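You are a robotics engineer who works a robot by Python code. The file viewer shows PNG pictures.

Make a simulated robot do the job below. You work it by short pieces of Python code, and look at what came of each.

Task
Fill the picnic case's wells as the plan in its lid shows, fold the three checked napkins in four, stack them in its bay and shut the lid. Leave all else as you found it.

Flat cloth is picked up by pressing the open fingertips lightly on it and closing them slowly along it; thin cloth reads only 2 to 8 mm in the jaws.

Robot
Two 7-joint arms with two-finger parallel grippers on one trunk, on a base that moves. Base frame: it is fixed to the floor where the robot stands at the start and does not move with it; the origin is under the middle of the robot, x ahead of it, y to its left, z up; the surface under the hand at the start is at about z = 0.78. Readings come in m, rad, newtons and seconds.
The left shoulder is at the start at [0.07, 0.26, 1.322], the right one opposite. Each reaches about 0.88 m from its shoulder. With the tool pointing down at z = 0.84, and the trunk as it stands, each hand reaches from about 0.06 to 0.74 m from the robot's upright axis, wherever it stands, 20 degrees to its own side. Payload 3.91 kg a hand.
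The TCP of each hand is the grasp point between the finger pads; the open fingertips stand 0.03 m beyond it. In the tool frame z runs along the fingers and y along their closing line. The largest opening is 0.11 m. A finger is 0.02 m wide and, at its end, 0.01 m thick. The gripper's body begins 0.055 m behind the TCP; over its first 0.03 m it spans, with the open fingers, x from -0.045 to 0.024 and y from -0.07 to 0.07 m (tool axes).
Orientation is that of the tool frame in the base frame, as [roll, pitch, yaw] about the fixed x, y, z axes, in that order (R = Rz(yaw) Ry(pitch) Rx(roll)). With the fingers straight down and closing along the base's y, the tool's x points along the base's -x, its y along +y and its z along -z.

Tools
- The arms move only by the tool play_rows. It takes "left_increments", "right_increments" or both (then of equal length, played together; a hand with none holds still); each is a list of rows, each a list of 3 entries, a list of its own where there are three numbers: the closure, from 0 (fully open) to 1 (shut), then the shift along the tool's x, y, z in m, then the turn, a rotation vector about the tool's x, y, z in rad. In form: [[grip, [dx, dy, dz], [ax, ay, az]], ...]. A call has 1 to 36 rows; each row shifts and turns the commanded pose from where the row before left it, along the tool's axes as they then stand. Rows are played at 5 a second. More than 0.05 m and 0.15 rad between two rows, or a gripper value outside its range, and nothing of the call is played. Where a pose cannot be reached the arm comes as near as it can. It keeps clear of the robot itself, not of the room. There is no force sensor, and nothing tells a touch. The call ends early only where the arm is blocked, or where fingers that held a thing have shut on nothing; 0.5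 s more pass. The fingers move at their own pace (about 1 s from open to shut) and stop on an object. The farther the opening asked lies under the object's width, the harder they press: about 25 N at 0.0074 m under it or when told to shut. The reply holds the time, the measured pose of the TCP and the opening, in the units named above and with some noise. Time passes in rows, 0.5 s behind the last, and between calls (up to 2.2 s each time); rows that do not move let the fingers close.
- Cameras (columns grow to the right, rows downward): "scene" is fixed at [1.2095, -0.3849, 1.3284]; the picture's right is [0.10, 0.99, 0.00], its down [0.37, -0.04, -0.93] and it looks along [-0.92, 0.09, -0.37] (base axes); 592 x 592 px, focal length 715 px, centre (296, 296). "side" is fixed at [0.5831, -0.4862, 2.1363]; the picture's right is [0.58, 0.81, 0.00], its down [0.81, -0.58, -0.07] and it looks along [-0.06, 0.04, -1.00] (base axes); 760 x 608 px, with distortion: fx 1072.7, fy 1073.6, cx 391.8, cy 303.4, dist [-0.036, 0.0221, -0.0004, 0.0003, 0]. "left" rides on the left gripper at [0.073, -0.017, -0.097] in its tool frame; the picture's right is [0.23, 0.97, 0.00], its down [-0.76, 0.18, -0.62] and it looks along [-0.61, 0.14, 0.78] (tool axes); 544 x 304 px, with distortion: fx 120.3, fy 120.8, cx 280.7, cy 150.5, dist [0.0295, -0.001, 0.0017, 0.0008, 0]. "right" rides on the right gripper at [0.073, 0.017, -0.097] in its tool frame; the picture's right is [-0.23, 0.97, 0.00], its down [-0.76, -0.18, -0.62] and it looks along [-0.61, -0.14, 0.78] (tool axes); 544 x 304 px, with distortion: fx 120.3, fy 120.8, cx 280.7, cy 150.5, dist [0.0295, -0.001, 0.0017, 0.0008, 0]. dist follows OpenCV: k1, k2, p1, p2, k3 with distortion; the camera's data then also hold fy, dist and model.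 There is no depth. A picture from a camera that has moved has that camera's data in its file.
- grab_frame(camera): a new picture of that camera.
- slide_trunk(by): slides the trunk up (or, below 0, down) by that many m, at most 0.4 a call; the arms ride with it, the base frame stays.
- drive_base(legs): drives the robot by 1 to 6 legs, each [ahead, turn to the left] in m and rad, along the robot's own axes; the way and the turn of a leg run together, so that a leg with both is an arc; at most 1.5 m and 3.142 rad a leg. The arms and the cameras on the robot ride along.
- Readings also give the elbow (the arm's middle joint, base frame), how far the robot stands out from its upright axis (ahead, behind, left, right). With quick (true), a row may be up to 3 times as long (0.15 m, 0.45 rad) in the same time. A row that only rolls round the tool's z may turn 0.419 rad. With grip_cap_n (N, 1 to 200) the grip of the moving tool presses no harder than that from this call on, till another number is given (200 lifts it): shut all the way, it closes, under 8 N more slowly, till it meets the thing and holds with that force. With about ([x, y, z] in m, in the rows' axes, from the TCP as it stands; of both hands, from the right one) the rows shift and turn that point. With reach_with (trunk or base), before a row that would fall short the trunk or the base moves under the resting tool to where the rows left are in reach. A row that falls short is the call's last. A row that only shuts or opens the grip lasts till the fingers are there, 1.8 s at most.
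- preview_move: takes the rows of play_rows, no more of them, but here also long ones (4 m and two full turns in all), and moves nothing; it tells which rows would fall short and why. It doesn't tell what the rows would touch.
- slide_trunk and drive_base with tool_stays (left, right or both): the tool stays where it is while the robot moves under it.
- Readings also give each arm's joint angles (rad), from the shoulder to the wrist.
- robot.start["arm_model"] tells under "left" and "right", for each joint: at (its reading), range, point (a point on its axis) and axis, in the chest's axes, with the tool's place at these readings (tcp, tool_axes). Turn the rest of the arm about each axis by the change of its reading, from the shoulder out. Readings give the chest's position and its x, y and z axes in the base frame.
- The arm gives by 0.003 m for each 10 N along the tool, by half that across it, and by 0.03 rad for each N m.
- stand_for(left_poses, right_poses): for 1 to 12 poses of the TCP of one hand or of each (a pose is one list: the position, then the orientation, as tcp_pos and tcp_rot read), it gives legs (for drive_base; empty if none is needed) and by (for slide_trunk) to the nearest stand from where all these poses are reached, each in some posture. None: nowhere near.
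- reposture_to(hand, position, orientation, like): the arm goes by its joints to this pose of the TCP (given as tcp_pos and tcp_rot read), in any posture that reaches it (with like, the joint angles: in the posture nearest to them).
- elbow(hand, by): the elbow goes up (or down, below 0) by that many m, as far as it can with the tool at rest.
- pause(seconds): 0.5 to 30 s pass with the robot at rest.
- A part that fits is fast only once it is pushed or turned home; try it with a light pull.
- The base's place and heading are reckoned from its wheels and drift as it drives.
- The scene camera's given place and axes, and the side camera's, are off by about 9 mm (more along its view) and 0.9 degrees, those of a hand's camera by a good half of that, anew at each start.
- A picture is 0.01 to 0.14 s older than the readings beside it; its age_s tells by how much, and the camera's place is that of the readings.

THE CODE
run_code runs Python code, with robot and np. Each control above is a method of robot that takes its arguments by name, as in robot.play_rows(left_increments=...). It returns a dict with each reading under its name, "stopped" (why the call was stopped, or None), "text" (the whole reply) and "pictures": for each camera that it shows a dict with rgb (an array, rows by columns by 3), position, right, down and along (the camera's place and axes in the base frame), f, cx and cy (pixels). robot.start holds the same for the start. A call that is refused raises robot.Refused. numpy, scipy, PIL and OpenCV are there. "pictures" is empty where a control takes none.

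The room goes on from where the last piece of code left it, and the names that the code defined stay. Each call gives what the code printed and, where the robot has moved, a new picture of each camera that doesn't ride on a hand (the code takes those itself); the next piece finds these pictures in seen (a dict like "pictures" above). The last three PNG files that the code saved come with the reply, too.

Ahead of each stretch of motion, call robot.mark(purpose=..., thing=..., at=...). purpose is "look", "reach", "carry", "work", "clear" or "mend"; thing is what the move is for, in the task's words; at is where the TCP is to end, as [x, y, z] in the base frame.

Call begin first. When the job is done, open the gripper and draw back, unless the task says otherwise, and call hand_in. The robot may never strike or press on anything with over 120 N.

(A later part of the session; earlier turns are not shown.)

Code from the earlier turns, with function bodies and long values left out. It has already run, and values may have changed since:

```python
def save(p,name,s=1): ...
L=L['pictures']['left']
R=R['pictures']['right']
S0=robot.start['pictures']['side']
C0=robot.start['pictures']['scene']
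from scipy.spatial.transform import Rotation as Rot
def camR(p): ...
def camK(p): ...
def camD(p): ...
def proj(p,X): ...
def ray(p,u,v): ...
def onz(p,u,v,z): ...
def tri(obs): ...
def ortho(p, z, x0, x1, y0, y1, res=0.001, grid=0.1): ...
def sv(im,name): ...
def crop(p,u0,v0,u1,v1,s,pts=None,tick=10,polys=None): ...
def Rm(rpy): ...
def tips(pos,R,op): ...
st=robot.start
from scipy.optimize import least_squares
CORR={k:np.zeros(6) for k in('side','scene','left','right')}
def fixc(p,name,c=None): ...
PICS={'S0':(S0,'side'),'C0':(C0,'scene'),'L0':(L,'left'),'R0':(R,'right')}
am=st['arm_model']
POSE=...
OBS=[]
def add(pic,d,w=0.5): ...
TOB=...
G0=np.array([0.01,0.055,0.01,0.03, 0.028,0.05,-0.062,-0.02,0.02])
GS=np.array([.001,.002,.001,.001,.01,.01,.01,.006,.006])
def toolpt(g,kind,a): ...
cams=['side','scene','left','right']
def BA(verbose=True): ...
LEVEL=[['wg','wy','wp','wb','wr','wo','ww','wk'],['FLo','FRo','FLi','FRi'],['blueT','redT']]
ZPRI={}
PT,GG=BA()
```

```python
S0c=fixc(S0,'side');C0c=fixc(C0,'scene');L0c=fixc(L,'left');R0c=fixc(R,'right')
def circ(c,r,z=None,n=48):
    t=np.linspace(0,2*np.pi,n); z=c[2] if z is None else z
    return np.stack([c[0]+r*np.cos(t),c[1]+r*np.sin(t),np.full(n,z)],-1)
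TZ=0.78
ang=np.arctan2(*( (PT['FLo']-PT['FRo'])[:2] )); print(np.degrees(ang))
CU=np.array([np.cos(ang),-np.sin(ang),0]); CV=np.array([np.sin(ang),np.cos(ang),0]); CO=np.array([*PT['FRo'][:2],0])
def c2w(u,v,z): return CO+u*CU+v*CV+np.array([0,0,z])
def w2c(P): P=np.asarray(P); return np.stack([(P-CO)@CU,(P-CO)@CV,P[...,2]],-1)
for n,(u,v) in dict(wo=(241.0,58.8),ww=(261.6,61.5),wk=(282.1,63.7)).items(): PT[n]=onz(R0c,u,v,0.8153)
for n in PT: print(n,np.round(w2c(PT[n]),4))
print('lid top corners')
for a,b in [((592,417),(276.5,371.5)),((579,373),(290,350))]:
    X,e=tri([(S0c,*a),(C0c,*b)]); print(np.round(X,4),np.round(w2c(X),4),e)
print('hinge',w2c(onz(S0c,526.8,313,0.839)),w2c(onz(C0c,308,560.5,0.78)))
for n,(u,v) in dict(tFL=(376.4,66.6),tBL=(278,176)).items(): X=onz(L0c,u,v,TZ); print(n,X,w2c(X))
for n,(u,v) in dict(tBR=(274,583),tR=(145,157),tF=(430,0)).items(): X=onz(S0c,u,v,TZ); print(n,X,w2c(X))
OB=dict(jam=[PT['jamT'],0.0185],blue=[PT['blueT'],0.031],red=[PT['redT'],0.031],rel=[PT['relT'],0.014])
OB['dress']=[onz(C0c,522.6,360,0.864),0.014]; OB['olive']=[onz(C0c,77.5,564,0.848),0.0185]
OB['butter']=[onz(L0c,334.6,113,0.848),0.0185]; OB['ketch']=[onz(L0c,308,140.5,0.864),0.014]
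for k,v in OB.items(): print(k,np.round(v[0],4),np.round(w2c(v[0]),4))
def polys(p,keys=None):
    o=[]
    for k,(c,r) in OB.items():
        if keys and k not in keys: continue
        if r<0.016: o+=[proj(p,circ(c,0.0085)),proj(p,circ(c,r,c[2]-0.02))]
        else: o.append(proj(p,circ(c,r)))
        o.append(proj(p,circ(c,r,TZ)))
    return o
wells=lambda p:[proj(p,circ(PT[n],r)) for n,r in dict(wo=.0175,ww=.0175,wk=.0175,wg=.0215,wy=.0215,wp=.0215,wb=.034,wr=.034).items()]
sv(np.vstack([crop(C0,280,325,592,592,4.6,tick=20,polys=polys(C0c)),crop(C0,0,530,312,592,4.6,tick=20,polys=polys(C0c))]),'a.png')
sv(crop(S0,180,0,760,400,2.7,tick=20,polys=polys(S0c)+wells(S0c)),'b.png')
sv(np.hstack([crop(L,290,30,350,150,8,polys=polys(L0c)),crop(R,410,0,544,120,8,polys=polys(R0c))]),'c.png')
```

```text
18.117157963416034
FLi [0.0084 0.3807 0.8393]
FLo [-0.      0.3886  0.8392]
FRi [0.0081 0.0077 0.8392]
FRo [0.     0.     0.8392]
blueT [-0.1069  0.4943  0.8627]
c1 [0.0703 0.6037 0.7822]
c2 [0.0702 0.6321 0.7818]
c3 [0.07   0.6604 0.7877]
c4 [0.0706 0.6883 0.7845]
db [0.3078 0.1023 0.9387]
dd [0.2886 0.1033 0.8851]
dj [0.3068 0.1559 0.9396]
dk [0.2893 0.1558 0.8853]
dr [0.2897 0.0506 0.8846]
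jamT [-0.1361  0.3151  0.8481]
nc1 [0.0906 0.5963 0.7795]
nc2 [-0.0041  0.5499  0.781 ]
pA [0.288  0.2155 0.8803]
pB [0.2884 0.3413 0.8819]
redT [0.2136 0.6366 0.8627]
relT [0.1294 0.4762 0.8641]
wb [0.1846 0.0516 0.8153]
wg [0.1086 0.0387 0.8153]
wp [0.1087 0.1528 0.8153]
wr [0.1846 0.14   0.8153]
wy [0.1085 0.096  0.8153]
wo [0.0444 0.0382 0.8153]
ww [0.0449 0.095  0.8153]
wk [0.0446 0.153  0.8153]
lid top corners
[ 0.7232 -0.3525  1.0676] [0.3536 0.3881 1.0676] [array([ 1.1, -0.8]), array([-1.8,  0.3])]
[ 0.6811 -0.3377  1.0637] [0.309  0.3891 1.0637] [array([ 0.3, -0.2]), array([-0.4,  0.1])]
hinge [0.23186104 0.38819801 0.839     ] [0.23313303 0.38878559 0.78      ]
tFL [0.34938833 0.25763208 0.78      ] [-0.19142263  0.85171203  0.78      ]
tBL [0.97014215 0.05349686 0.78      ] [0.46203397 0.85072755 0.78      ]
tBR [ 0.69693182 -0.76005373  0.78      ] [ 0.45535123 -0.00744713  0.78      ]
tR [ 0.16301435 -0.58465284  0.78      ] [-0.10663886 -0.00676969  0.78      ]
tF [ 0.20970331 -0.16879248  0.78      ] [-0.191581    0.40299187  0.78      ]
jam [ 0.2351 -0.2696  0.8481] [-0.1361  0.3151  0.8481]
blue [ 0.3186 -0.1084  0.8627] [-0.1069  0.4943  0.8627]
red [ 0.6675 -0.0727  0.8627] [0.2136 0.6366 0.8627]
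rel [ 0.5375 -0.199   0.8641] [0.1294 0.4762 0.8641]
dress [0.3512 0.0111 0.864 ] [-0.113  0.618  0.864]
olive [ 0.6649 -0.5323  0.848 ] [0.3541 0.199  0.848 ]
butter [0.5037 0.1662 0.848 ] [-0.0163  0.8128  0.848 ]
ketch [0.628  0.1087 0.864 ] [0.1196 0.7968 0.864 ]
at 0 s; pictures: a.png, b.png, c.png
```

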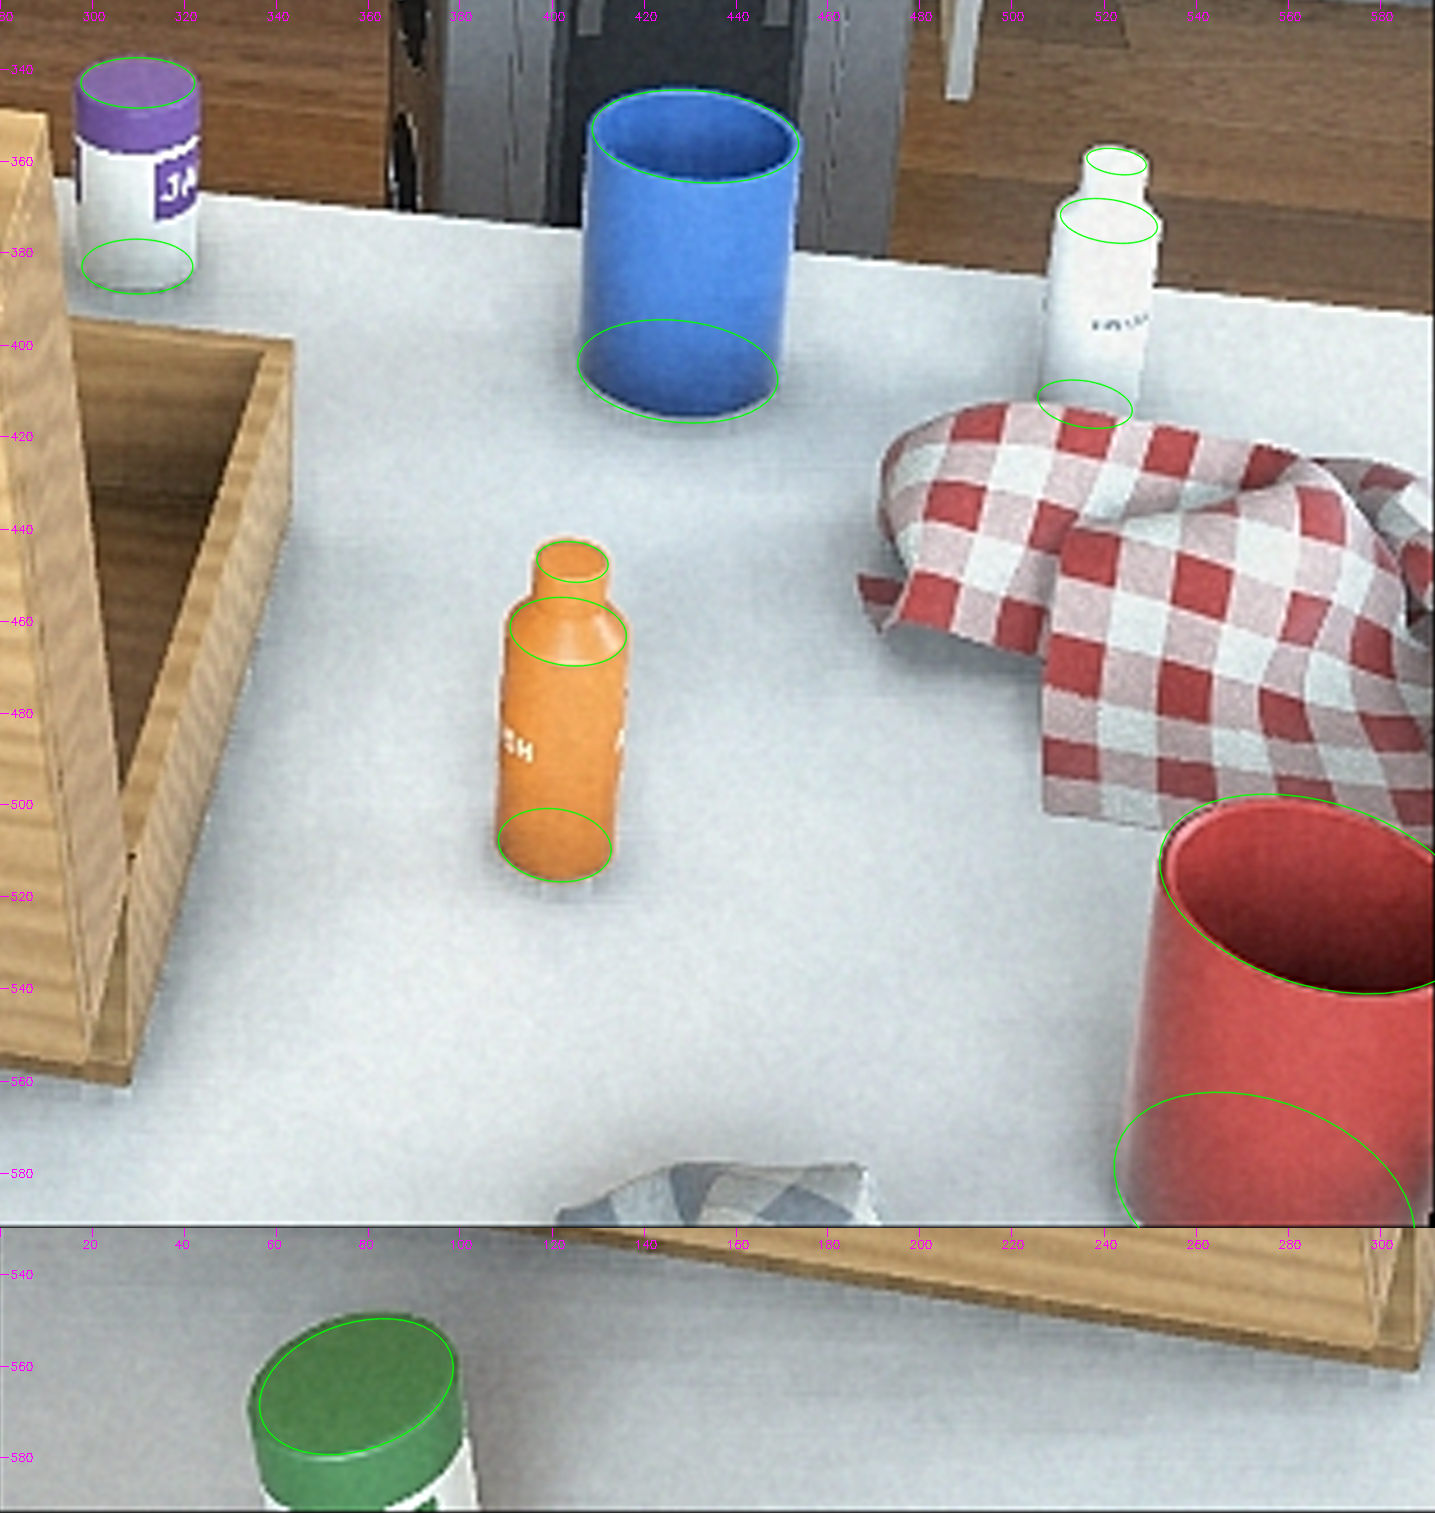

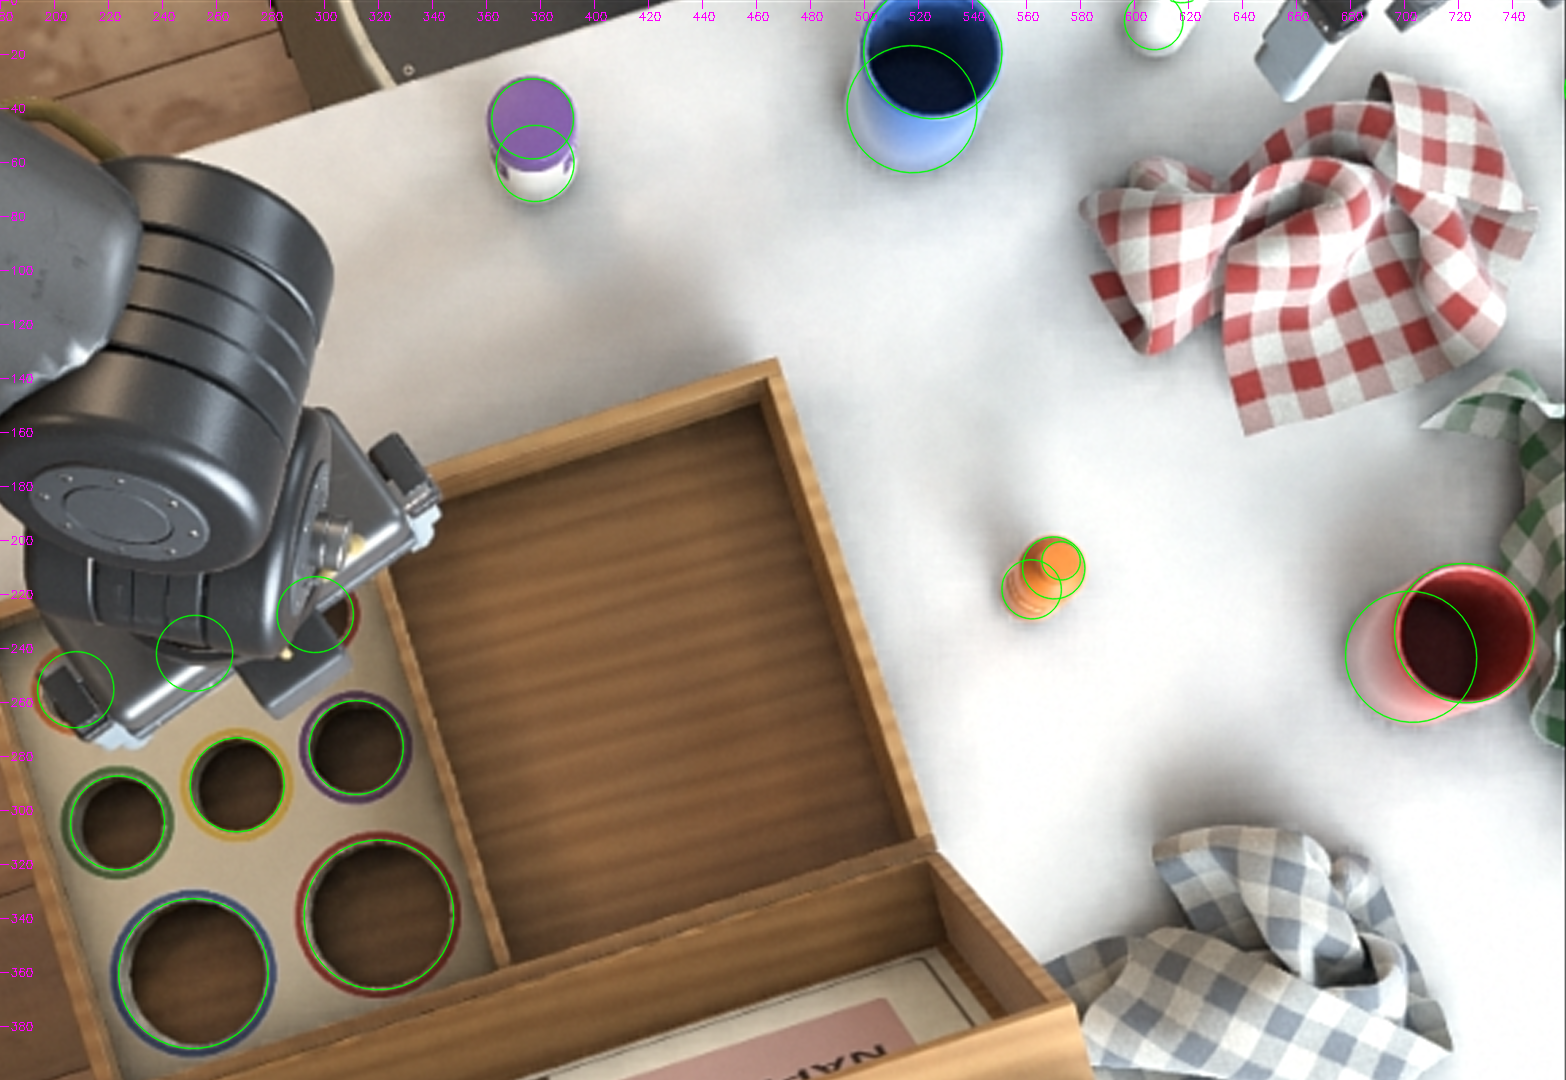

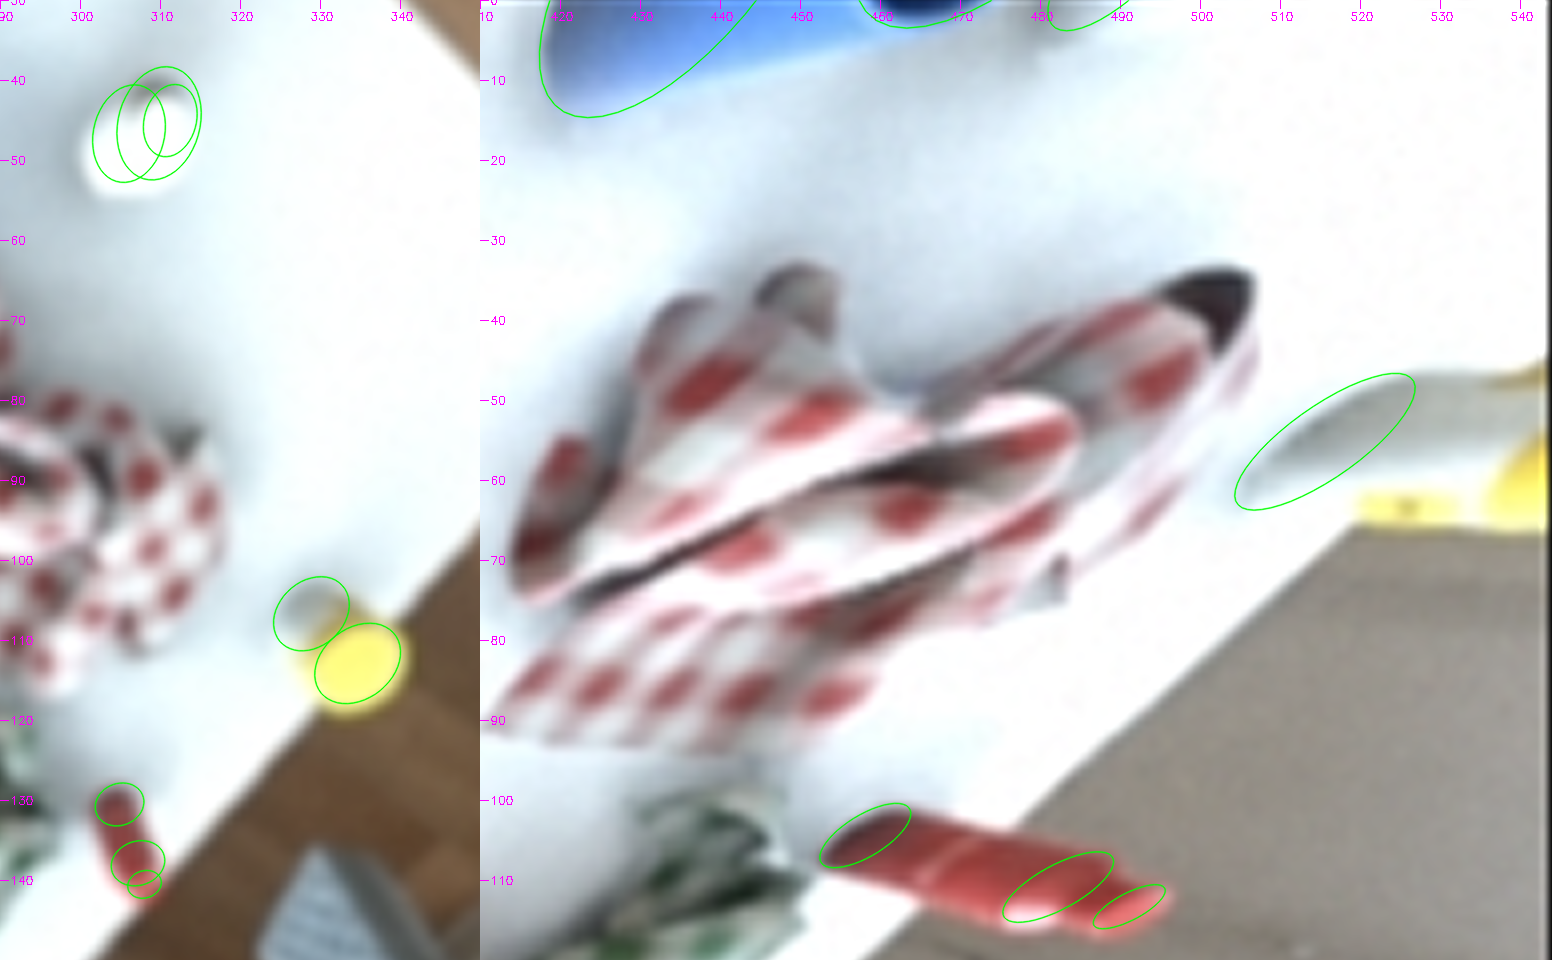

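```python
def ony(p,u,v,y):
    d=ray(p,u,v); o=p['position']; return o+d*(y-o[1])/d[1]
def onx(p,u,v,x):
    d=ray(p,u,v); o=p['position']; return o+d*(x-o[0])/d[0]
print('column',ony(C0c,434.5,242,0), ony(C0c,438,132,0))
for x in (0.0,0.05,0.1): print(x,[np.round(onx(C0c,*q,x),3) for q in [(381,243),(488,241),(367,131),(349,117)]])
for z in (0.2,0.3,0.4): print(z,[np.round(onz(S0c,*q,z),3) for q in [(281,0),(296,38),(420,3)]],[np.round(onz(L0c,*q,z),3) for q in [(349,0),(335,22)]])
AM={h:{k:np.array(v) for k,v in am[h].items()} for h in('left','right')}
def rod(a,t):
    a=a/np.linalg.norm(a); K=np.array([[0,-a[2],a[1]],[a[2],0,-a[0]],[-a[1],a[0],0]])
    return np.eye(3)+np.sin(t)*K+(1-np.cos(t))*K@K
def fk(h,q):
    m=AM[h]; Rr=np.eye(3); t=np.zeros(3); pts=[];axs=[]
    for i in range(7):
        p=Rr@m['point'][i]+t; a=Rr@m['axis'][i]; pts.append(p); axs.append(a)
        Q=rod(a,q[i]-m['at'][i]); Rr=Q@Rr; t=Q@(t-p)+p
    U,_,Vt=np.linalg.svd(m['tool_axes'].T)
    return Rr@m['tcp']+t, Rr@(U@Vt), np.array(pts), np.array(axs)
def ik(h,pos,Rt,q0,it=60,margin=0.03):
    q=np.array(q0,float); lo,hi=AM[h]['range'].T
    for k in range(it):
        p,Rr,pts,axs=fk(h,q)
        e=np.concatenate([pos-p,0.25*Rot.from_matrix(Rt@Rr.T).as_rotvec()])
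        if np.linalg.norm(e)<2e-4: break
        J=np.vstack([np.cross(axs,p-pts).T,0.25*axs.T])
        dq=J.T@np.linalg.solve(J@J.T+4e-4*np.eye(6),e)
        bl=((q<=lo+margin+1e-6)&(dq<0))|((q>=hi-margin-1e-6)&(dq>0))
        if bl.any():
            J[:,bl]=0; dq=J.T@np.linalg.solve(J@J.T+4e-4*np.eye(6),e)
        dq*=min(1,0.4/max(1e-9,np.abs(dq).max()))
        q=np.clip(q+dq,lo+margin,hi-margin)
    return q,np.linalg.norm(e)
for h in AM:
    p,Rr,pts,axs=fk(h,np.zeros(7)); print(h,np.round(p,3)); print(np.round(Rr,2)); print(np.round(pts,3)); print(np.round(axs,2))
sv(crop(C0,200,0,592,400,3.5,tick=20),'a.png')
```

```text
column [-0.05922565  0.          0.90070595] [-0.08639608  0.          1.10064942]
0.0 [array([ 0.   , -0.115,  0.922]), array([-0.   ,  0.081,  0.919]), array([ 0.   , -0.147,  1.12 ]), array([ 0.   , -0.178,  1.143])]
0.05 [array([ 0.05 , -0.127,  0.939]), array([0.05 , 0.061, 0.936]), array([ 0.05 , -0.157,  1.128]), array([ 0.05 , -0.187,  1.151])]
0.1 [array([ 0.1  , -0.138,  0.956]), array([0.1  , 0.042, 0.953]), array([ 0.1  , -0.167,  1.137]), array([ 0.1  , -0.195,  1.158])]
0.2 [array([-0.11 , -0.254,  0.2  ]), array([-0.035, -0.273,  0.2  ]), array([ 0.045, -0.049,  0.2  ])] [array([0.078, 0.258, 0.2  ]), array([0.169, 0.225, 0.2  ])]
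0.3 [array([-0.074, -0.266,  0.3  ]), array([-0.003, -0.284,  0.3  ]), array([ 0.072, -0.072,  0.3  ])] [array([0.106, 0.229, 0.3  ]), array([0.189, 0.198, 0.3  ])]
0.4 [array([-0.039, -0.279,  0.4  ]), array([ 0.028, -0.296,  0.4  ]), array([ 0.1  , -0.095,  0.4  ])] [array([0.135, 0.2  , 0.4  ]), array([0.209, 0.172, 0.4  ])]
left [ 0.07   0.26  -0.878]
[[-1.  0.  0.]
 [ 0.  1. -0.]
 [-0. -0. -1.]]
[[ 0.07   0.188  0.   ]
 [ 0.07   0.26  -0.   ]
 [ 0.07   0.26  -0.114]
 [ 0.101  0.26  -0.378]
 [ 0.07   0.26  -0.61 ]
 [ 0.07   0.26  -0.688]
 [ 0.07   0.26  -0.743]]
[[ 0. -1.  0.]
 [ 1. -0.  0.]
 [-0.  0.  1.]
 [-0. -1.  0.]
 [ 1. -0.  0.]
 [-0. -1.  0.]
 [-0.  0.  1.]]
right [ 0.07  -0.26  -0.878]
[[-1. -0.  0.]
 [-0.  1. -0.]
 [-0. -0. -1.]]
[[ 0.07  -0.187  0.   ]
 [ 0.07  -0.26   0.   ]
 [ 0.07  -0.26  -0.113]
 [ 0.101 -0.26  -0.378]
 [ 0.07  -0.26  -0.61 ]
 [ 0.07  -0.26  -0.688]
 [ 0.07  -0.26  -0.743]]
[[ 0. -1.  0.]
 [-1. -0. -0.]
 [ 0. -0. -1.]
 [ 0. -1.  0.]
 [-1. -0. -0.]
 [ 0. -1.  0.]
 [ 0. -0. -1.]]
at 0 s; pictures: a.png
```

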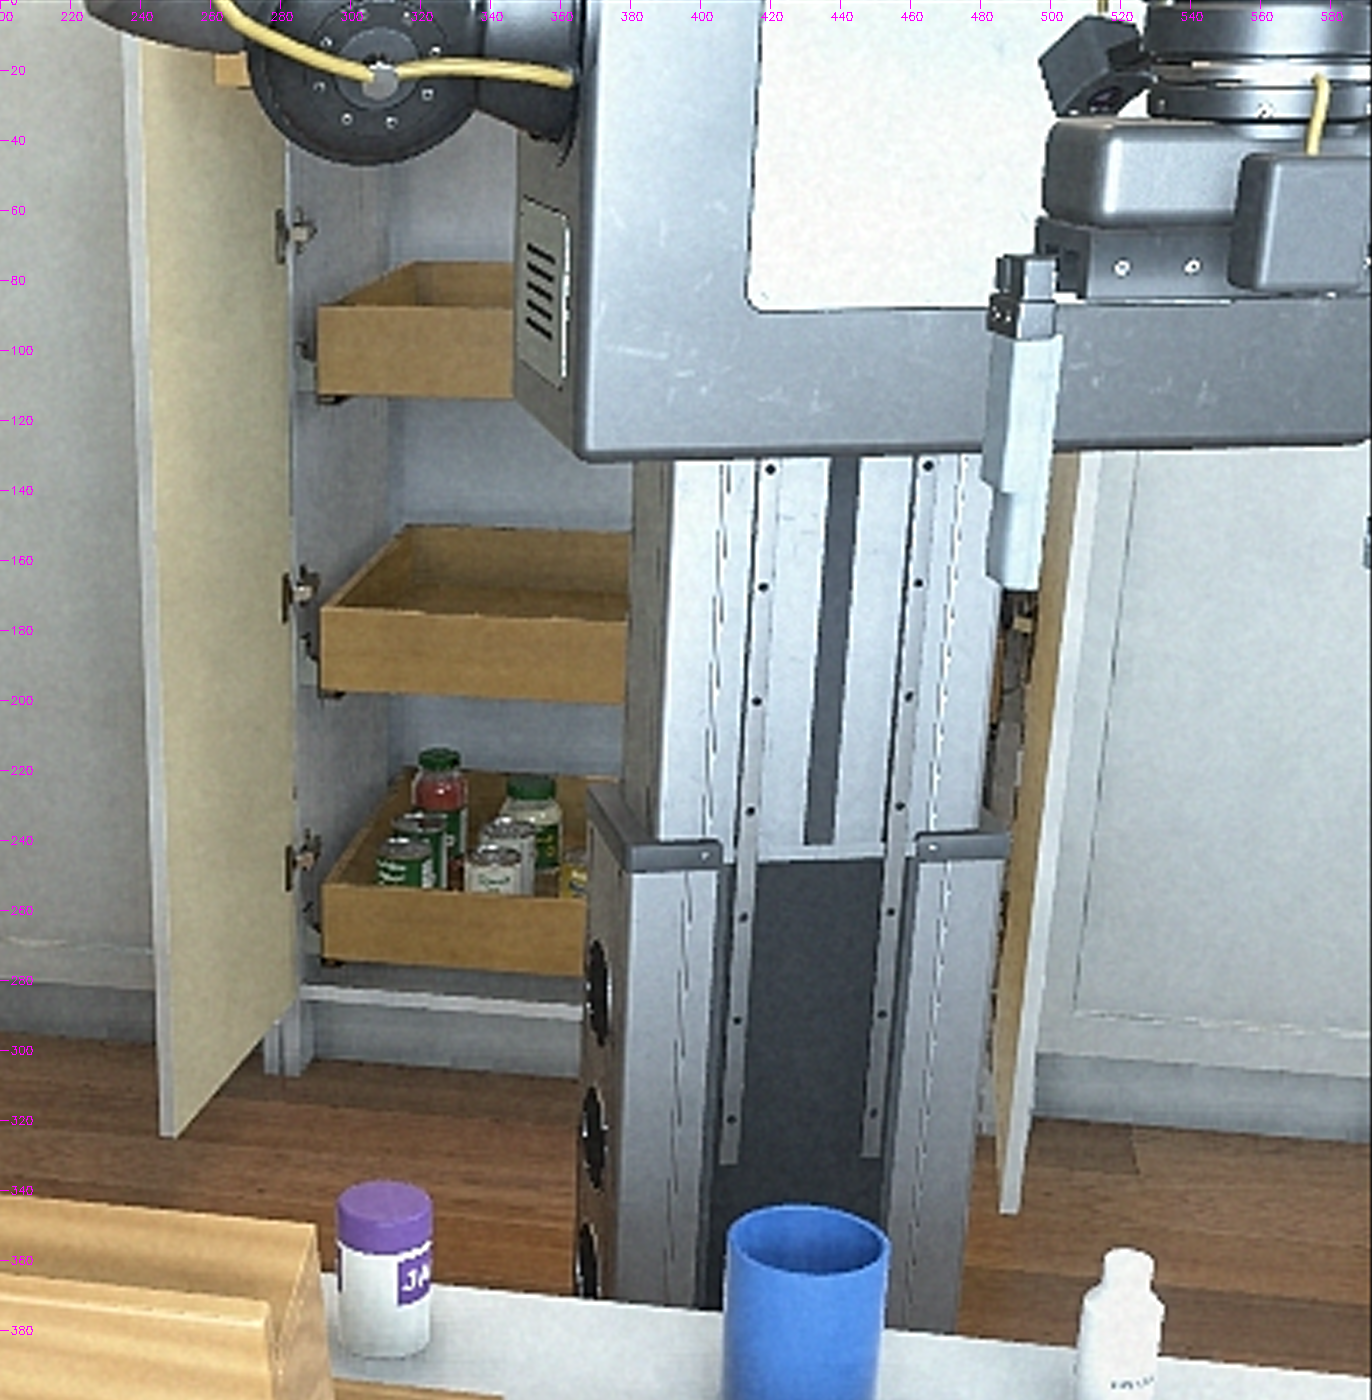

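```python
import time
def toolR(zdir,xhint):
    z=np.array(zdir,float); z/=np.linalg.norm(z); x=np.array(xhint,float); x-=z*(x@z); x/=np.linalg.norm(x)
    return np.stack([x,np.cross(z,x),z],1)
def Rz(a): return rod(np.array([0,0,1.]),a)
RC=np.stack([CU,CV,[0,0,1.]],1)   # case axes -> world
def boxd(P,lo,hi):
    c=(np.array(lo)+hi)/2; h=(np.array(hi)-lo)/2; q=np.abs(P-c)-h
    return np.linalg.norm(np.maximum(q,0),axis=-1)+np.minimum(q.max(-1),0)
LIDA=np.radians(109)
def lidloc(Pc,a):
    d=Pc-[0.232,0,0.839]; e1=np.array([-np.cos(a),0,np.sin(a)]); e2=np.array([np.sin(a),0,np.cos(a)])
    return np.stack([d@e1,Pc[:,1],d@e2],-1)
def envd(P,a=None):
    a=LIDA if a is None else a
    Pc=w2c(P); l=lidloc(Pc,a)
    return np.stack([np.minimum(boxd(l,[0,0,0],[0.238,0.389,0.05]),boxd(l,[0.2,0,0.036],[0.256,0.389,0.05])),boxd(Pc,[0,0,0.78],[0.232,0.389,0.839]),boxd(Pc,[-0.192,-0.007,0.7],[1.2,0.851,0.78])],-1)
def gsph(h,op):
    S=[]
    for sy in(1,-1):
        for z in(0.024,0.01,-0.005,-0.02,-0.035,-0.05): 
            for x in(-0.004,0.004): S.append([x,sy*(op/2+(0.005 if z>0.005 else 0.008)),z,0.007 if z>0.005 else 0.009])
        for z in(-0.067,-0.095):
            for x in(-0.013,0.012):
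                for y in(0.02,0.04,0.058): S.append([x,sy*y,z,0.014])
    for z in(-0.068,-0.085): S+= [[-0.03,0,z,0.02]]
    cy=-0.017 if h=='left' else 0.017
    S+=[[0.075,cy,-0.103,0.025],[0.05,cy,-0.115,0.02],[0,0,-0.125,0.04],[0,0,-0.15,0.04]]
    return np.array(S)
def armsph(h,q,op,base):
    # base=(x,y,heading,chest z)
    p,Rr,pts,axs=fk(h,q); G=gsph(h,op)
    P=[G[:,:3]@Rr.T+p]; r=[G[:,3]]
    for a,b,rad,n in[(pts[5],pts[4],0.055,3),(pts[4],pts[3],0.048,7),(pts[3],pts[1],0.06,8)]:
        P.append(np.linspace(a,b,n)); r.append(np.full(n,rad))
    P=np.vstack(P)@Rz(base[2]).T+[base[0],base[1],base[3]]
    return P,np.concatenate(r)
def tochest(pos,Rt,base):
    B=Rz(base[2]); return B.T@(np.array(pos)-[base[0],base[1],base[3]]),B.T@Rt
def arc(base,d,t):
    x,y,h,z=base
    if abs(t)<1e-6: return (x+d*np.cos(h),y+d*np.sin(h),h,z)
    r=d/t; return (x+r*(np.sin(h+t)-np.sin(h)),y-r*(np.cos(h+t)-np.cos(h)),h+t,z)
def colclear(base):
    P=np.array([[-0.055,0.105,0],[-0.055,-0.105,0],[-0.27,0.105,0],[-0.27,-0.105,0]])@Rz(base[2]).T+[base[0],base[1],0.75]
    return envd(P)[:,2].min()
rng=np.random.default_rng(0); res=[]; t0=time.time()
Qs={h:np.array(st[h+'_joint angles']) for h in AM}
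ol=OB['olive'][0].copy()
while time.time()-t0<50:
    h='right' if rng.random()<0.6 else 'left'
    base=arc((0,0,0,rng.uniform(1.08,1.35)),rng.uniform(0,0.28),rng.uniform(-1.3,0.9))
    if colclear(base)<0.04: continue
    phi=rng.uniform(-1.6,1.6); th=rng.uniform(0.15,1.2); fl=rng.choice([1,-1])
    az=RC@[np.cos(phi),np.sin(phi),0]; zd=-(np.sin(th)*az+[0,0,np.cos(th)])
    Rt=toolR(zd,-fl*az)  # fl=1: camera on the upper side
    pos=np.array([ol[0],ol[1],0.838])-0.015*zd
    pc,Rc_=tochest(pos,Rt,base)
    if np.linalg.norm(pc-0.19*Rc_[:,2]-AM[h]['point'][1])>0.685: continue
    q,e=ik(h,pc,Rc_,Qs[h]+rng.normal(0,0.5,7),it=30)
    if e>1e-3: continue
    P,r=armsph(h,q,0.07,base); d=envd(P)-r[:,None]
    lo,hi=AM[h]['range'].T
    res.append((min(d[:,:2].min(),d[24:,2].min()),h,np.round(base,2),round(np.degrees(phi)),round(np.degrees(th)),fl,np.round(q,2),round(min((q-lo).min(),(hi-q).min()),2)))
res.sort(key=lambda x:-x[0]); print(len(res))
for h in AM:
    for r_ in [x for x in res if x[1]==h][:12]: print(round(r_[0],3),*r_[1:])
```

```text
2254
0.023 left [ 0.11 -0.08 -1.27  1.11] 54 68 1 [ 1.59  1.05 -2.36  1.27  0.37  0.95 -1.75] 0.21
0.022 left [ 0.12 -0.08 -1.11  1.1 ] 58 61 1 [ 1.62  0.82 -2.21  1.25  0.04  0.84 -1.84] 0.35
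0.021 left [ 0.12 -0.09 -1.3   1.14] 62 68 1 [ 1.45  1.17 -2.18  1.42  0.24  0.76 -1.88] 0.38
0.019 left [ 0.14 -0.09 -1.16  1.15] 45 64 1 [ 1.25  0.75 -1.45  0.88 -1.07  0.97 -2.85] 0.16
0.017 left [ 0.18 -0.07 -0.71  1.12] 63 64 1 [ 1.37  0.16 -1.73  0.78 -0.47  0.86 -2.18] 0.56
0.016 left [ 0.18 -0.09 -0.9   1.17] 66 67 1 [ 1.34  0.53 -2.02  1.18  0.11  0.66 -1.87] 0.54
0.015 left [ 0.12 -0.07 -1.02  1.08] 63 62 1 [ 1.6   0.69 -2.14  1.19  0.02  0.79 -1.77] 0.43
0.015 left [ 0.09 -0.06 -1.09  1.22] 66 68 1 [ 1.16  0.66 -1.9   0.77  0.18  0.96 -1.87] 0.67
0.014 left [ 0.08 -0.06 -1.19  1.25] 67 68 1 [ 1.06  0.75 -1.89  0.74  0.33  0.97 -1.8 ] 0.68
0.013 left [ 0.18 -0.07 -0.77  1.12] 53 66 1 [ 1.38  0.12 -1.86  0.58 -0.45  1.18 -2.26] 0.53
0.011 left [ 0.14 -0.08 -1.02  1.15] 51 56 1 [ 1.5   0.59 -2.1   1.04 -0.21  0.95 -2.08] 0.46
0.01 left [ 0.14 -0.07 -0.94  1.14] 60 56 1 [ 1.33  0.49 -1.48  0.92 -0.88  0.68 -2.48] 0.53
0.019 right [0.2  0.05 0.46 1.17] 5 25 -1 [-0.4   1.71 -0.3   1.15 -1.43  0.51 -1.39] 0.04
0.016 right [0.17 0.04 0.46 1.16] 26 24 -1 [-0.64  1.75 -0.02  1.21 -1.44  0.38 -1.6 ] 0.03
0.015 right [0.16 0.05 0.64 1.18] 6 24 -1 [ 0.11  1.73 -1.21  1.02 -1.12  0.78 -1.38] 0.34
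0.014 right [0.16 0.05 0.65 1.22] 31 30 -1 [-0.61  1.64 -0.42  0.99 -1.25  0.53 -1.76] 0.22
0.014 right [0.16 0.07 0.87 1.2 ] 46 57 1 [ 0.32  1.25 -2.25  0.41 -1.29  1.04  0.97] 0.18
0.013 right [0.17 0.07 0.74 1.31] 16 20 -1 [-0.76  1.31 -0.14  0.62 -1.19  0.51 -1.81] 0.28
0.011 right [0.16 0.03 0.4  1.15] 9 22 -1 [-0.79  1.89  0.02  1.2  -1.28  0.63 -1.29] 0.19
0.009 right [0.18 0.06 0.69 1.22] -16 22 -1 [ 0.89  1.74 -2.15  0.98 -0.79  0.94 -0.92] 0.42
0.008 right [0.23 0.02 0.18 1.14] -24 38 1 [-1.12  2.2  -0.07  1.18 -0.8   1.25  2.56] 0.03
0.008 right [0.16 0.05 0.64 1.2 ] -2 25 -1 [-0.22  1.76 -1.14  1.07 -0.74  0.97 -1.01] 0.73
0.007 right [0.21 0.03 0.24 1.1 ] -26 23 -1 [-0.67  1.89  0.17  1.31 -1.41  0.69 -0.75] 0.05
0.007 right [0.16 0.03 0.35 1.16] 25 26 -1 [-1.02  2.09  0.01  1.25 -1.09  0.7  -1.37] 0.14
at 0 s; pictures: none, as the robot has not moved
```

```python
print('side table corner',onz(C0c,52,184,0.75),onz(C0c,52,184,0.78),'door foot',onz(C0c,247,324,0.1),'door2',onz(C0c,488,346,0.1))
print('tri table',tri([(C0c,52,183),(R0c,109.5,43.5)]))
from scipy.optimize import minimize
def cbase(u,v,hd,z):
    P=c2w(u,v,0); return (P[0],P[1],hd-ang,z)
def olpose(phi,th,fl):
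    az=RC@[np.cos(phi),np.sin(phi),0]; zd=-(np.sin(th)*az+[0,0,np.cos(th)])
    return np.array([ol[0],ol[1],0.838])-0.015*zd,toolR(zd,-fl*az)
def selfmotion(h,pc,Rc_,q,n=40,step=0.08):
    out=[q]
    for sg in(1,-1):
        qq=q.copy(); prev=None; part=[]
        for i in range(n):
            p,Rr,pts,axs=fk(h,qq); J=np.vstack([np.cross(axs,p-pts).T,0.25*axs.T]); nv=np.linalg.svd(J)[2][-1]
            nv=nv*np.sign(nv@prev) if prev is not None else nv*sg*np.sign(nv[2])
            prev=nv; q2,e=ik(h,pc,Rc_,qq+step*nv,it=10)
            if e>1e-3 or np.linalg.norm(q2-qq)<0.3*step: break
            qq=q2; part.append(qq)
        out=out+part if sg==1 else part[::-1]+out
    return out
for h,fl,cands,q0 in [('left',1,[(-0.31,0.5,-60,1.15,60,58),(-0.31,0.5,-75,1.15,60,58),(-0.31,0.5,-75,1.25,60,58),(-0.31,0.5,-75,1.15,50,52),(-0.29,0.5,-60,1.15,50,52),(-0.29,0.5,-50,1.15,55,58)],[1.45,1.17,-2.18,1.42,0.24,0.76,-1.88]),('right',-1,[(-0.31,0.45,70,1.25,10,28),(-0.31,0.45,70,1.32,10,28),(-0.31,0.5,70,1.32,20,30),(-0.29,0.5,55,1.25,20,30)],[-0.22,1.76,-1.14,1.07,-0.74,0.97,-1.01])]:
    for u,v,hd,z,phi,th in cands:
        base=cbase(u,v,np.radians(hd),z); pos,Rt=olpose(np.radians(phi),np.radians(th),fl); pc,Rc_=tochest(pos,Rt,base)
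        q,e=ik(h,pc,Rc_,q0); print(h,(u,v,hd,z,phi,th),'col',round(colclear(base),3),round(e,4))
        if e>1e-3: continue
        sm=selfmotion(h,pc,Rc_,q)
        for qq in sm[::max(1,len(sm)//6)]:
            P,r=armsph(h,qq,0.07,base); d=(envd(P)-r[:,None]); n=len(gsph(h,0.07))
            print('    ',np.round(qq,2),'grip %.3f arm %.3f'%(d[:n,:2].min(),d[n:].min()),'elbow',np.round(w2c(P[n+10]),2))
```

```text
side table corner [-1.26544041 -0.97783337  0.75      ] [-1.13664687 -0.94651988  0.78      ] door foot [-1.47349712 -0.33019705  0.1       ] door2 [-1.1738471   0.57771723  0.1       ]
tri table (array([ 0.30129309, -0.5980571 ,  1.11746381]), [array([-1.2, -1. ]), array([ 3.4, -0.4])])
left (-0.31, 0.5, -60, 1.15, 60, 58) col 0.055 0.0001
     [ 1.68  1.06 -2.53  1.35  0.29  0.69 -1.76] grip 0.017 arm 0.028 elbow [0.33 0.56 1.15]
     [ 1.53  1.14 -2.16  1.36 -0.04  0.71 -1.96] grip 0.017 arm 0.025 elbow [0.33 0.58 1.12]
     [ 1.31  1.17 -1.76  1.35 -0.33  0.69 -2.13] grip 0.017 arm 0.024 elbow [0.33 0.59 1.1 ]
     [ 1.09  1.16 -1.36  1.32 -0.6   0.65 -2.29] grip 0.017 arm 0.026 elbow [0.32 0.6  1.07]
     [ 0.89  1.1  -0.97  1.27 -0.87  0.57 -2.46] grip 0.017 arm 0.030 elbow [0.31 0.59 1.04]
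     [ 0.75  1.   -0.59  1.18 -1.16  0.43 -2.64] grip 0.017 arm 0.038 elbow [0.3  0.58 1.01]
     [ 0.69  0.87 -0.23  1.07 -1.44  0.21 -2.8 ] grip 0.017 arm 0.042 elbow [0.29 0.55 0.98]
left (-0.31, 0.5, -75, 1.15, 60, 58) col 0.031 0.0001
     [ 2.26  1.57 -2.87  1.52 -0.12  0.7  -2.07] grip 0.017 arm 0.023 elbow [0.33 0.57 1.13]
     [ 2.09  1.57 -2.7   1.52 -0.11  0.7  -2.07] grip 0.017 arm 0.023 elbow [0.33 0.57 1.13]
     [ 1.92  1.57 -2.54  1.52 -0.11  0.7  -2.07] grip 0.017 arm 0.023 elbow [0.33 0.57 1.13]
     [ 1.74  1.57 -2.36  1.52 -0.11  0.7  -2.07] grip 0.017 arm 0.023 elbow [0.33 0.57 1.13]
     [ 1.01  1.57 -1.63  1.52 -0.11  0.7  -2.07] grip 0.017 arm 0.023 elbow [0.33 0.57 1.13]
     [ 0.27  1.57 -0.89  1.52 -0.11  0.7  -2.06] grip 0.017 arm 0.023 elbow [0.33 0.57 1.13]
     [-0.47  1.58 -0.16  1.52 -0.09  0.7  -2.06] grip 0.017 arm 0.023 elbow [0.33 0.57 1.13]
left (-0.31, 0.5, -75, 1.25, 60, 58) col 0.031 0.0001
     [ 1.27  1.28 -2.54  1.21  0.73  0.65 -1.68] grip 0.017 arm 0.012 elbow [0.33 0.48 1.19]
     [ 1.09  1.35 -2.17  1.26  0.47  0.71 -1.85] grip 0.017 arm 0.014 elbow [0.33 0.51 1.18]
     [ 0.82  1.38 -1.75  1.28  0.25  0.73 -1.99] grip 0.017 arm 0.016 elbow [0.33 0.53 1.18]
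     [ 0.53  1.38 -1.34  1.29  0.05  0.74 -2.11] grip 0.017 arm 0.015 elbow [0.33 0.54 1.17]
     [ 0.26  1.35 -0.92  1.29 -0.16  0.74 -2.24] grip 0.017 arm 0.014 elbow [0.32 0.55 1.15]
     [ 0.07  1.28 -0.53  1.26 -0.45  0.71 -2.43] grip 0.017 arm 0.015 elbow [0.31 0.56 1.13]
     [ 0.01  1.17 -0.21  1.2  -0.81  0.63 -2.66] grip 0.017 arm 0.019 elbow [0.3  0.56 1.1 ]
left (-0.31, 0.5, -75, 1.15, 50, 52) col 0.031 0.0
     [ 1.95  1.48 -2.54  1.43 -0.32  0.81 -2.23] grip 0.025 arm 0.007 elbow [0.34 0.54 1.15]
     [ 2.    1.47 -2.6   1.43 -0.3   0.81 -2.22] grip 0.025 arm 0.007 elbow [0.34 0.54 1.15]
     [ 1.95  1.48 -2.54  1.43 -0.32  0.81 -2.23] grip 0.025 arm 0.007 elbow [0.34 0.54 1.15]
     [ 1.91  1.48 -2.49  1.42 -0.34  0.81 -2.24] grip 0.025 arm 0.007 elbow [0.34 0.54 1.14]
     [ 1.25  1.5  -1.71  1.41 -0.52  0.79 -2.34] grip 0.025 arm 0.008 elbow [0.34 0.55 1.13]
     [ 0.59  1.48 -0.94  1.39 -0.69  0.76 -2.44] grip 0.025 arm 0.009 elbow [0.33 0.55 1.11]
     [ 0.22  1.32 -0.22  1.28 -1.15  0.6  -2.7 ] grip 0.025 arm 0.016 elbow [0.33 0.54 1.06]
left (-0.29, 0.5, -60, 1.15, 50, 52) col 0.035 0.0
     [ 1.75  1.   -2.54  1.35  0.09  0.79 -1.91] grip 0.025 arm 0.015 elbow [0.35 0.53 1.16]
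     [ 1.64  1.06 -2.26  1.35 -0.19  0.79 -2.08] grip 0.025 arm 0.016 elbow [0.35 0.55 1.14]
     [ 1.49  1.09 -1.94  1.32 -0.47  0.76 -2.25] grip 0.025 arm 0.017 elbow [0.35 0.56 1.12]
     [ 1.31  1.1  -1.61  1.29 -0.72  0.71 -2.4 ] grip 0.025 arm 0.018 elbow [0.35 0.56 1.1 ]
     [ 1.14  1.07 -1.28  1.23 -0.96  0.64 -2.55] grip 0.025 arm 0.021 elbow [0.34 0.56 1.07]
     [ 1.    1.01 -0.95  1.15 -1.2   0.52 -2.7 ] grip 0.025 arm 0.025 elbow [0.33 0.55 1.04]
     [ 0.9   0.92 -0.63  1.06 -1.42  0.35 -2.83] grip 0.025 arm 0.030 elbow [0.32 0.54 1.02]
left (-0.29, 0.5, -50, 1.15, 55, 58) col 0.053 0.0001
     [ 1.61  0.74 -2.54  1.17  0.44  0.79 -1.63] grip 0.023 arm 0.032 elbow [0.33 0.54 1.14]
     [ 1.56  0.8  -2.3   1.2   0.14  0.81 -1.82] grip 0.023 arm 0.030 elbow [0.33 0.56 1.13]
     [ 1.47  0.84 -2.03  1.19 -0.17  0.81 -2.04] grip 0.023 arm 0.027 elbow [0.33 0.58 1.11]
     [ 1.36  0.85 -1.75  1.16 -0.48  0.78 -2.24] grip 0.023 arm 0.026 elbow [0.33 0.58 1.09]
     [ 1.24  0.83 -1.46  1.1  -0.77  0.72 -2.44] grip 0.023 arm 0.029 elbow [0.32 0.58 1.06]
     [ 1.15  0.78 -1.17  1.01 -1.05  0.62 -2.64] grip 0.023 arm 0.030 elbow [0.32 0.57 1.04]
     [ 1.07  0.71 -0.88  0.89 -1.29  0.47 -2.83] grip 0.023 arm 0.033 elbow [0.31 0.55 1.02]
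right (-0.31, 0.45, 70, 1.25, 10, 28) col 0.038 0.0001
     [ 1.78  1.86 -2.47  1.01 -1.44  0.41 -1.43] grip 0.029 arm 0.027 elbow [0.28 0.22 1.21]
     [ 1.37  1.79 -2.36  1.14 -1.15  0.62 -1.24] grip 0.029 arm 0.032 elbow [0.29 0.24 1.24]
     [ 0.9   1.75 -2.12  1.22 -0.86  0.73 -1.06] grip 0.029 arm 0.027 elbow [0.3  0.26 1.26]
     [ 0.43  1.74 -1.84  1.28 -0.59  0.8  -0.89] grip 0.029 arm 0.021 elbow [0.31 0.28 1.28]
     [-0.04  1.74 -1.56  1.31 -0.31  0.83 -0.72] grip 0.029 arm 0.014 elbow [0.31 0.3  1.28]
     [-0.49  1.76 -1.31  1.32  0.    0.85 -0.53] grip 0.029 arm 0.011 elbow [0.32 0.32 1.28]
     [-0.94  1.78 -1.1   1.31  0.35  0.83 -0.31] grip 0.029 arm 0.010 elbow [0.33 0.35 1.27]
right (-0.31, 0.45, 70, 1.32, 10, 28) col 0.038 0.0001
     [ 0.9   1.55 -2.54  1.13 -0.25  0.84 -0.67] grip 0.029 arm 0.013 elbow [0.31 0.3  1.28]
     [ 0.43  1.55 -2.04  1.13 -0.3   0.84 -0.71] grip 0.029 arm 0.014 elbow [0.31 0.3  1.28]
     [-0.07  1.55 -1.52  1.12 -0.34  0.83 -0.73] grip 0.029 arm 0.015 elbow [0.31 0.3  1.28]
     [-0.56  1.55 -1.    1.12 -0.39  0.83 -0.77] grip 0.029 arm 0.016 elbow [0.31 0.29 1.28]
     [-0.98  1.51 -0.47  1.09 -0.55  0.8  -0.88] grip 0.029 arm 0.020 elbow [0.31 0.28 1.28]
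     [-0.88  1.39 -0.22  0.94 -1.03  0.67 -1.24] grip 0.029 arm 0.031 elbow [0.29 0.26 1.25]
     [-0.66  1.26 -0.04  0.69 -1.41  0.39 -1.57] grip 0.029 arm 0.029 elbow [0.28 0.26 1.21]
right (-0.31, 0.5, 70, 1.32, 20, 30) col 0.038 0.0
     [ 0.67  1.49 -2.53  1.05 -0.05  0.87 -0.72] grip 0.031 arm 0.008 elbow [0.31 0.36 1.27]
     [ 0.34  1.51 -2.11  1.04 -0.21  0.87 -0.84] grip 0.031 arm 0.011 elbow [0.31 0.35 1.27]
     [-0.11  1.51 -1.57  1.02 -0.36  0.86 -0.95] grip 0.031 arm 0.013 elbow [0.31 0.34 1.27]
     [-0.52  1.49 -1.04  0.99 -0.55  0.84 -1.09] grip 0.031 arm 0.017 elbow [0.3  0.33 1.26]
     [-0.67  1.4  -0.62  0.85 -0.94  0.75 -1.4 ] grip 0.031 arm 0.023 elbow [0.29 0.32 1.24]
     [-0.46  1.28 -0.49  0.55 -1.33  0.56 -1.79] grip 0.031 arm 0.019 elbow [0.28 0.33 1.2 ]
     [-0.16  1.21 -0.8   0.27 -1.44  0.61 -1.98] grip 0.032 arm 0.004 elbow [0.28 0.36 1.17]
right (-0.29, 0.5, 55, 1.25, 20, 30) col 0.044 0.0001
     [-1.12  2.   -0.55  1.39 -0.24  0.78 -0.76] grip 0.031 arm 0.016 elbow [0.33 0.32 1.29]
     [-1.07  1.95 -0.48  1.38 -0.4   0.76 -0.85] grip 0.031 arm 0.019 elbow [0.33 0.3  1.29]
     [-1.02  1.89 -0.41  1.36 -0.59  0.74 -0.96] grip 0.031 arm 0.022 elbow [0.32 0.29 1.28]
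     [-0.98  1.83 -0.32  1.33 -0.76  0.7  -1.06] grip 0.031 arm 0.027 elbow [0.32 0.27 1.28]
     [-0.96  1.77 -0.21  1.29 -0.93  0.65 -1.16] grip 0.031 arm 0.030 elbow [0.31 0.26 1.26]
     [-0.99  1.72 -0.07  1.25 -1.08  0.59 -1.25] grip 0.031 arm 0.032 elbow [0.3  0.24 1.25]
     [-1.06  1.67  0.1   1.22 -1.18  0.53 -1.31] grip 0.031 arm 0.034 elbow [0.3  0.23 1.24]
at 0 s; pictures: none, as the robot has not moved
```

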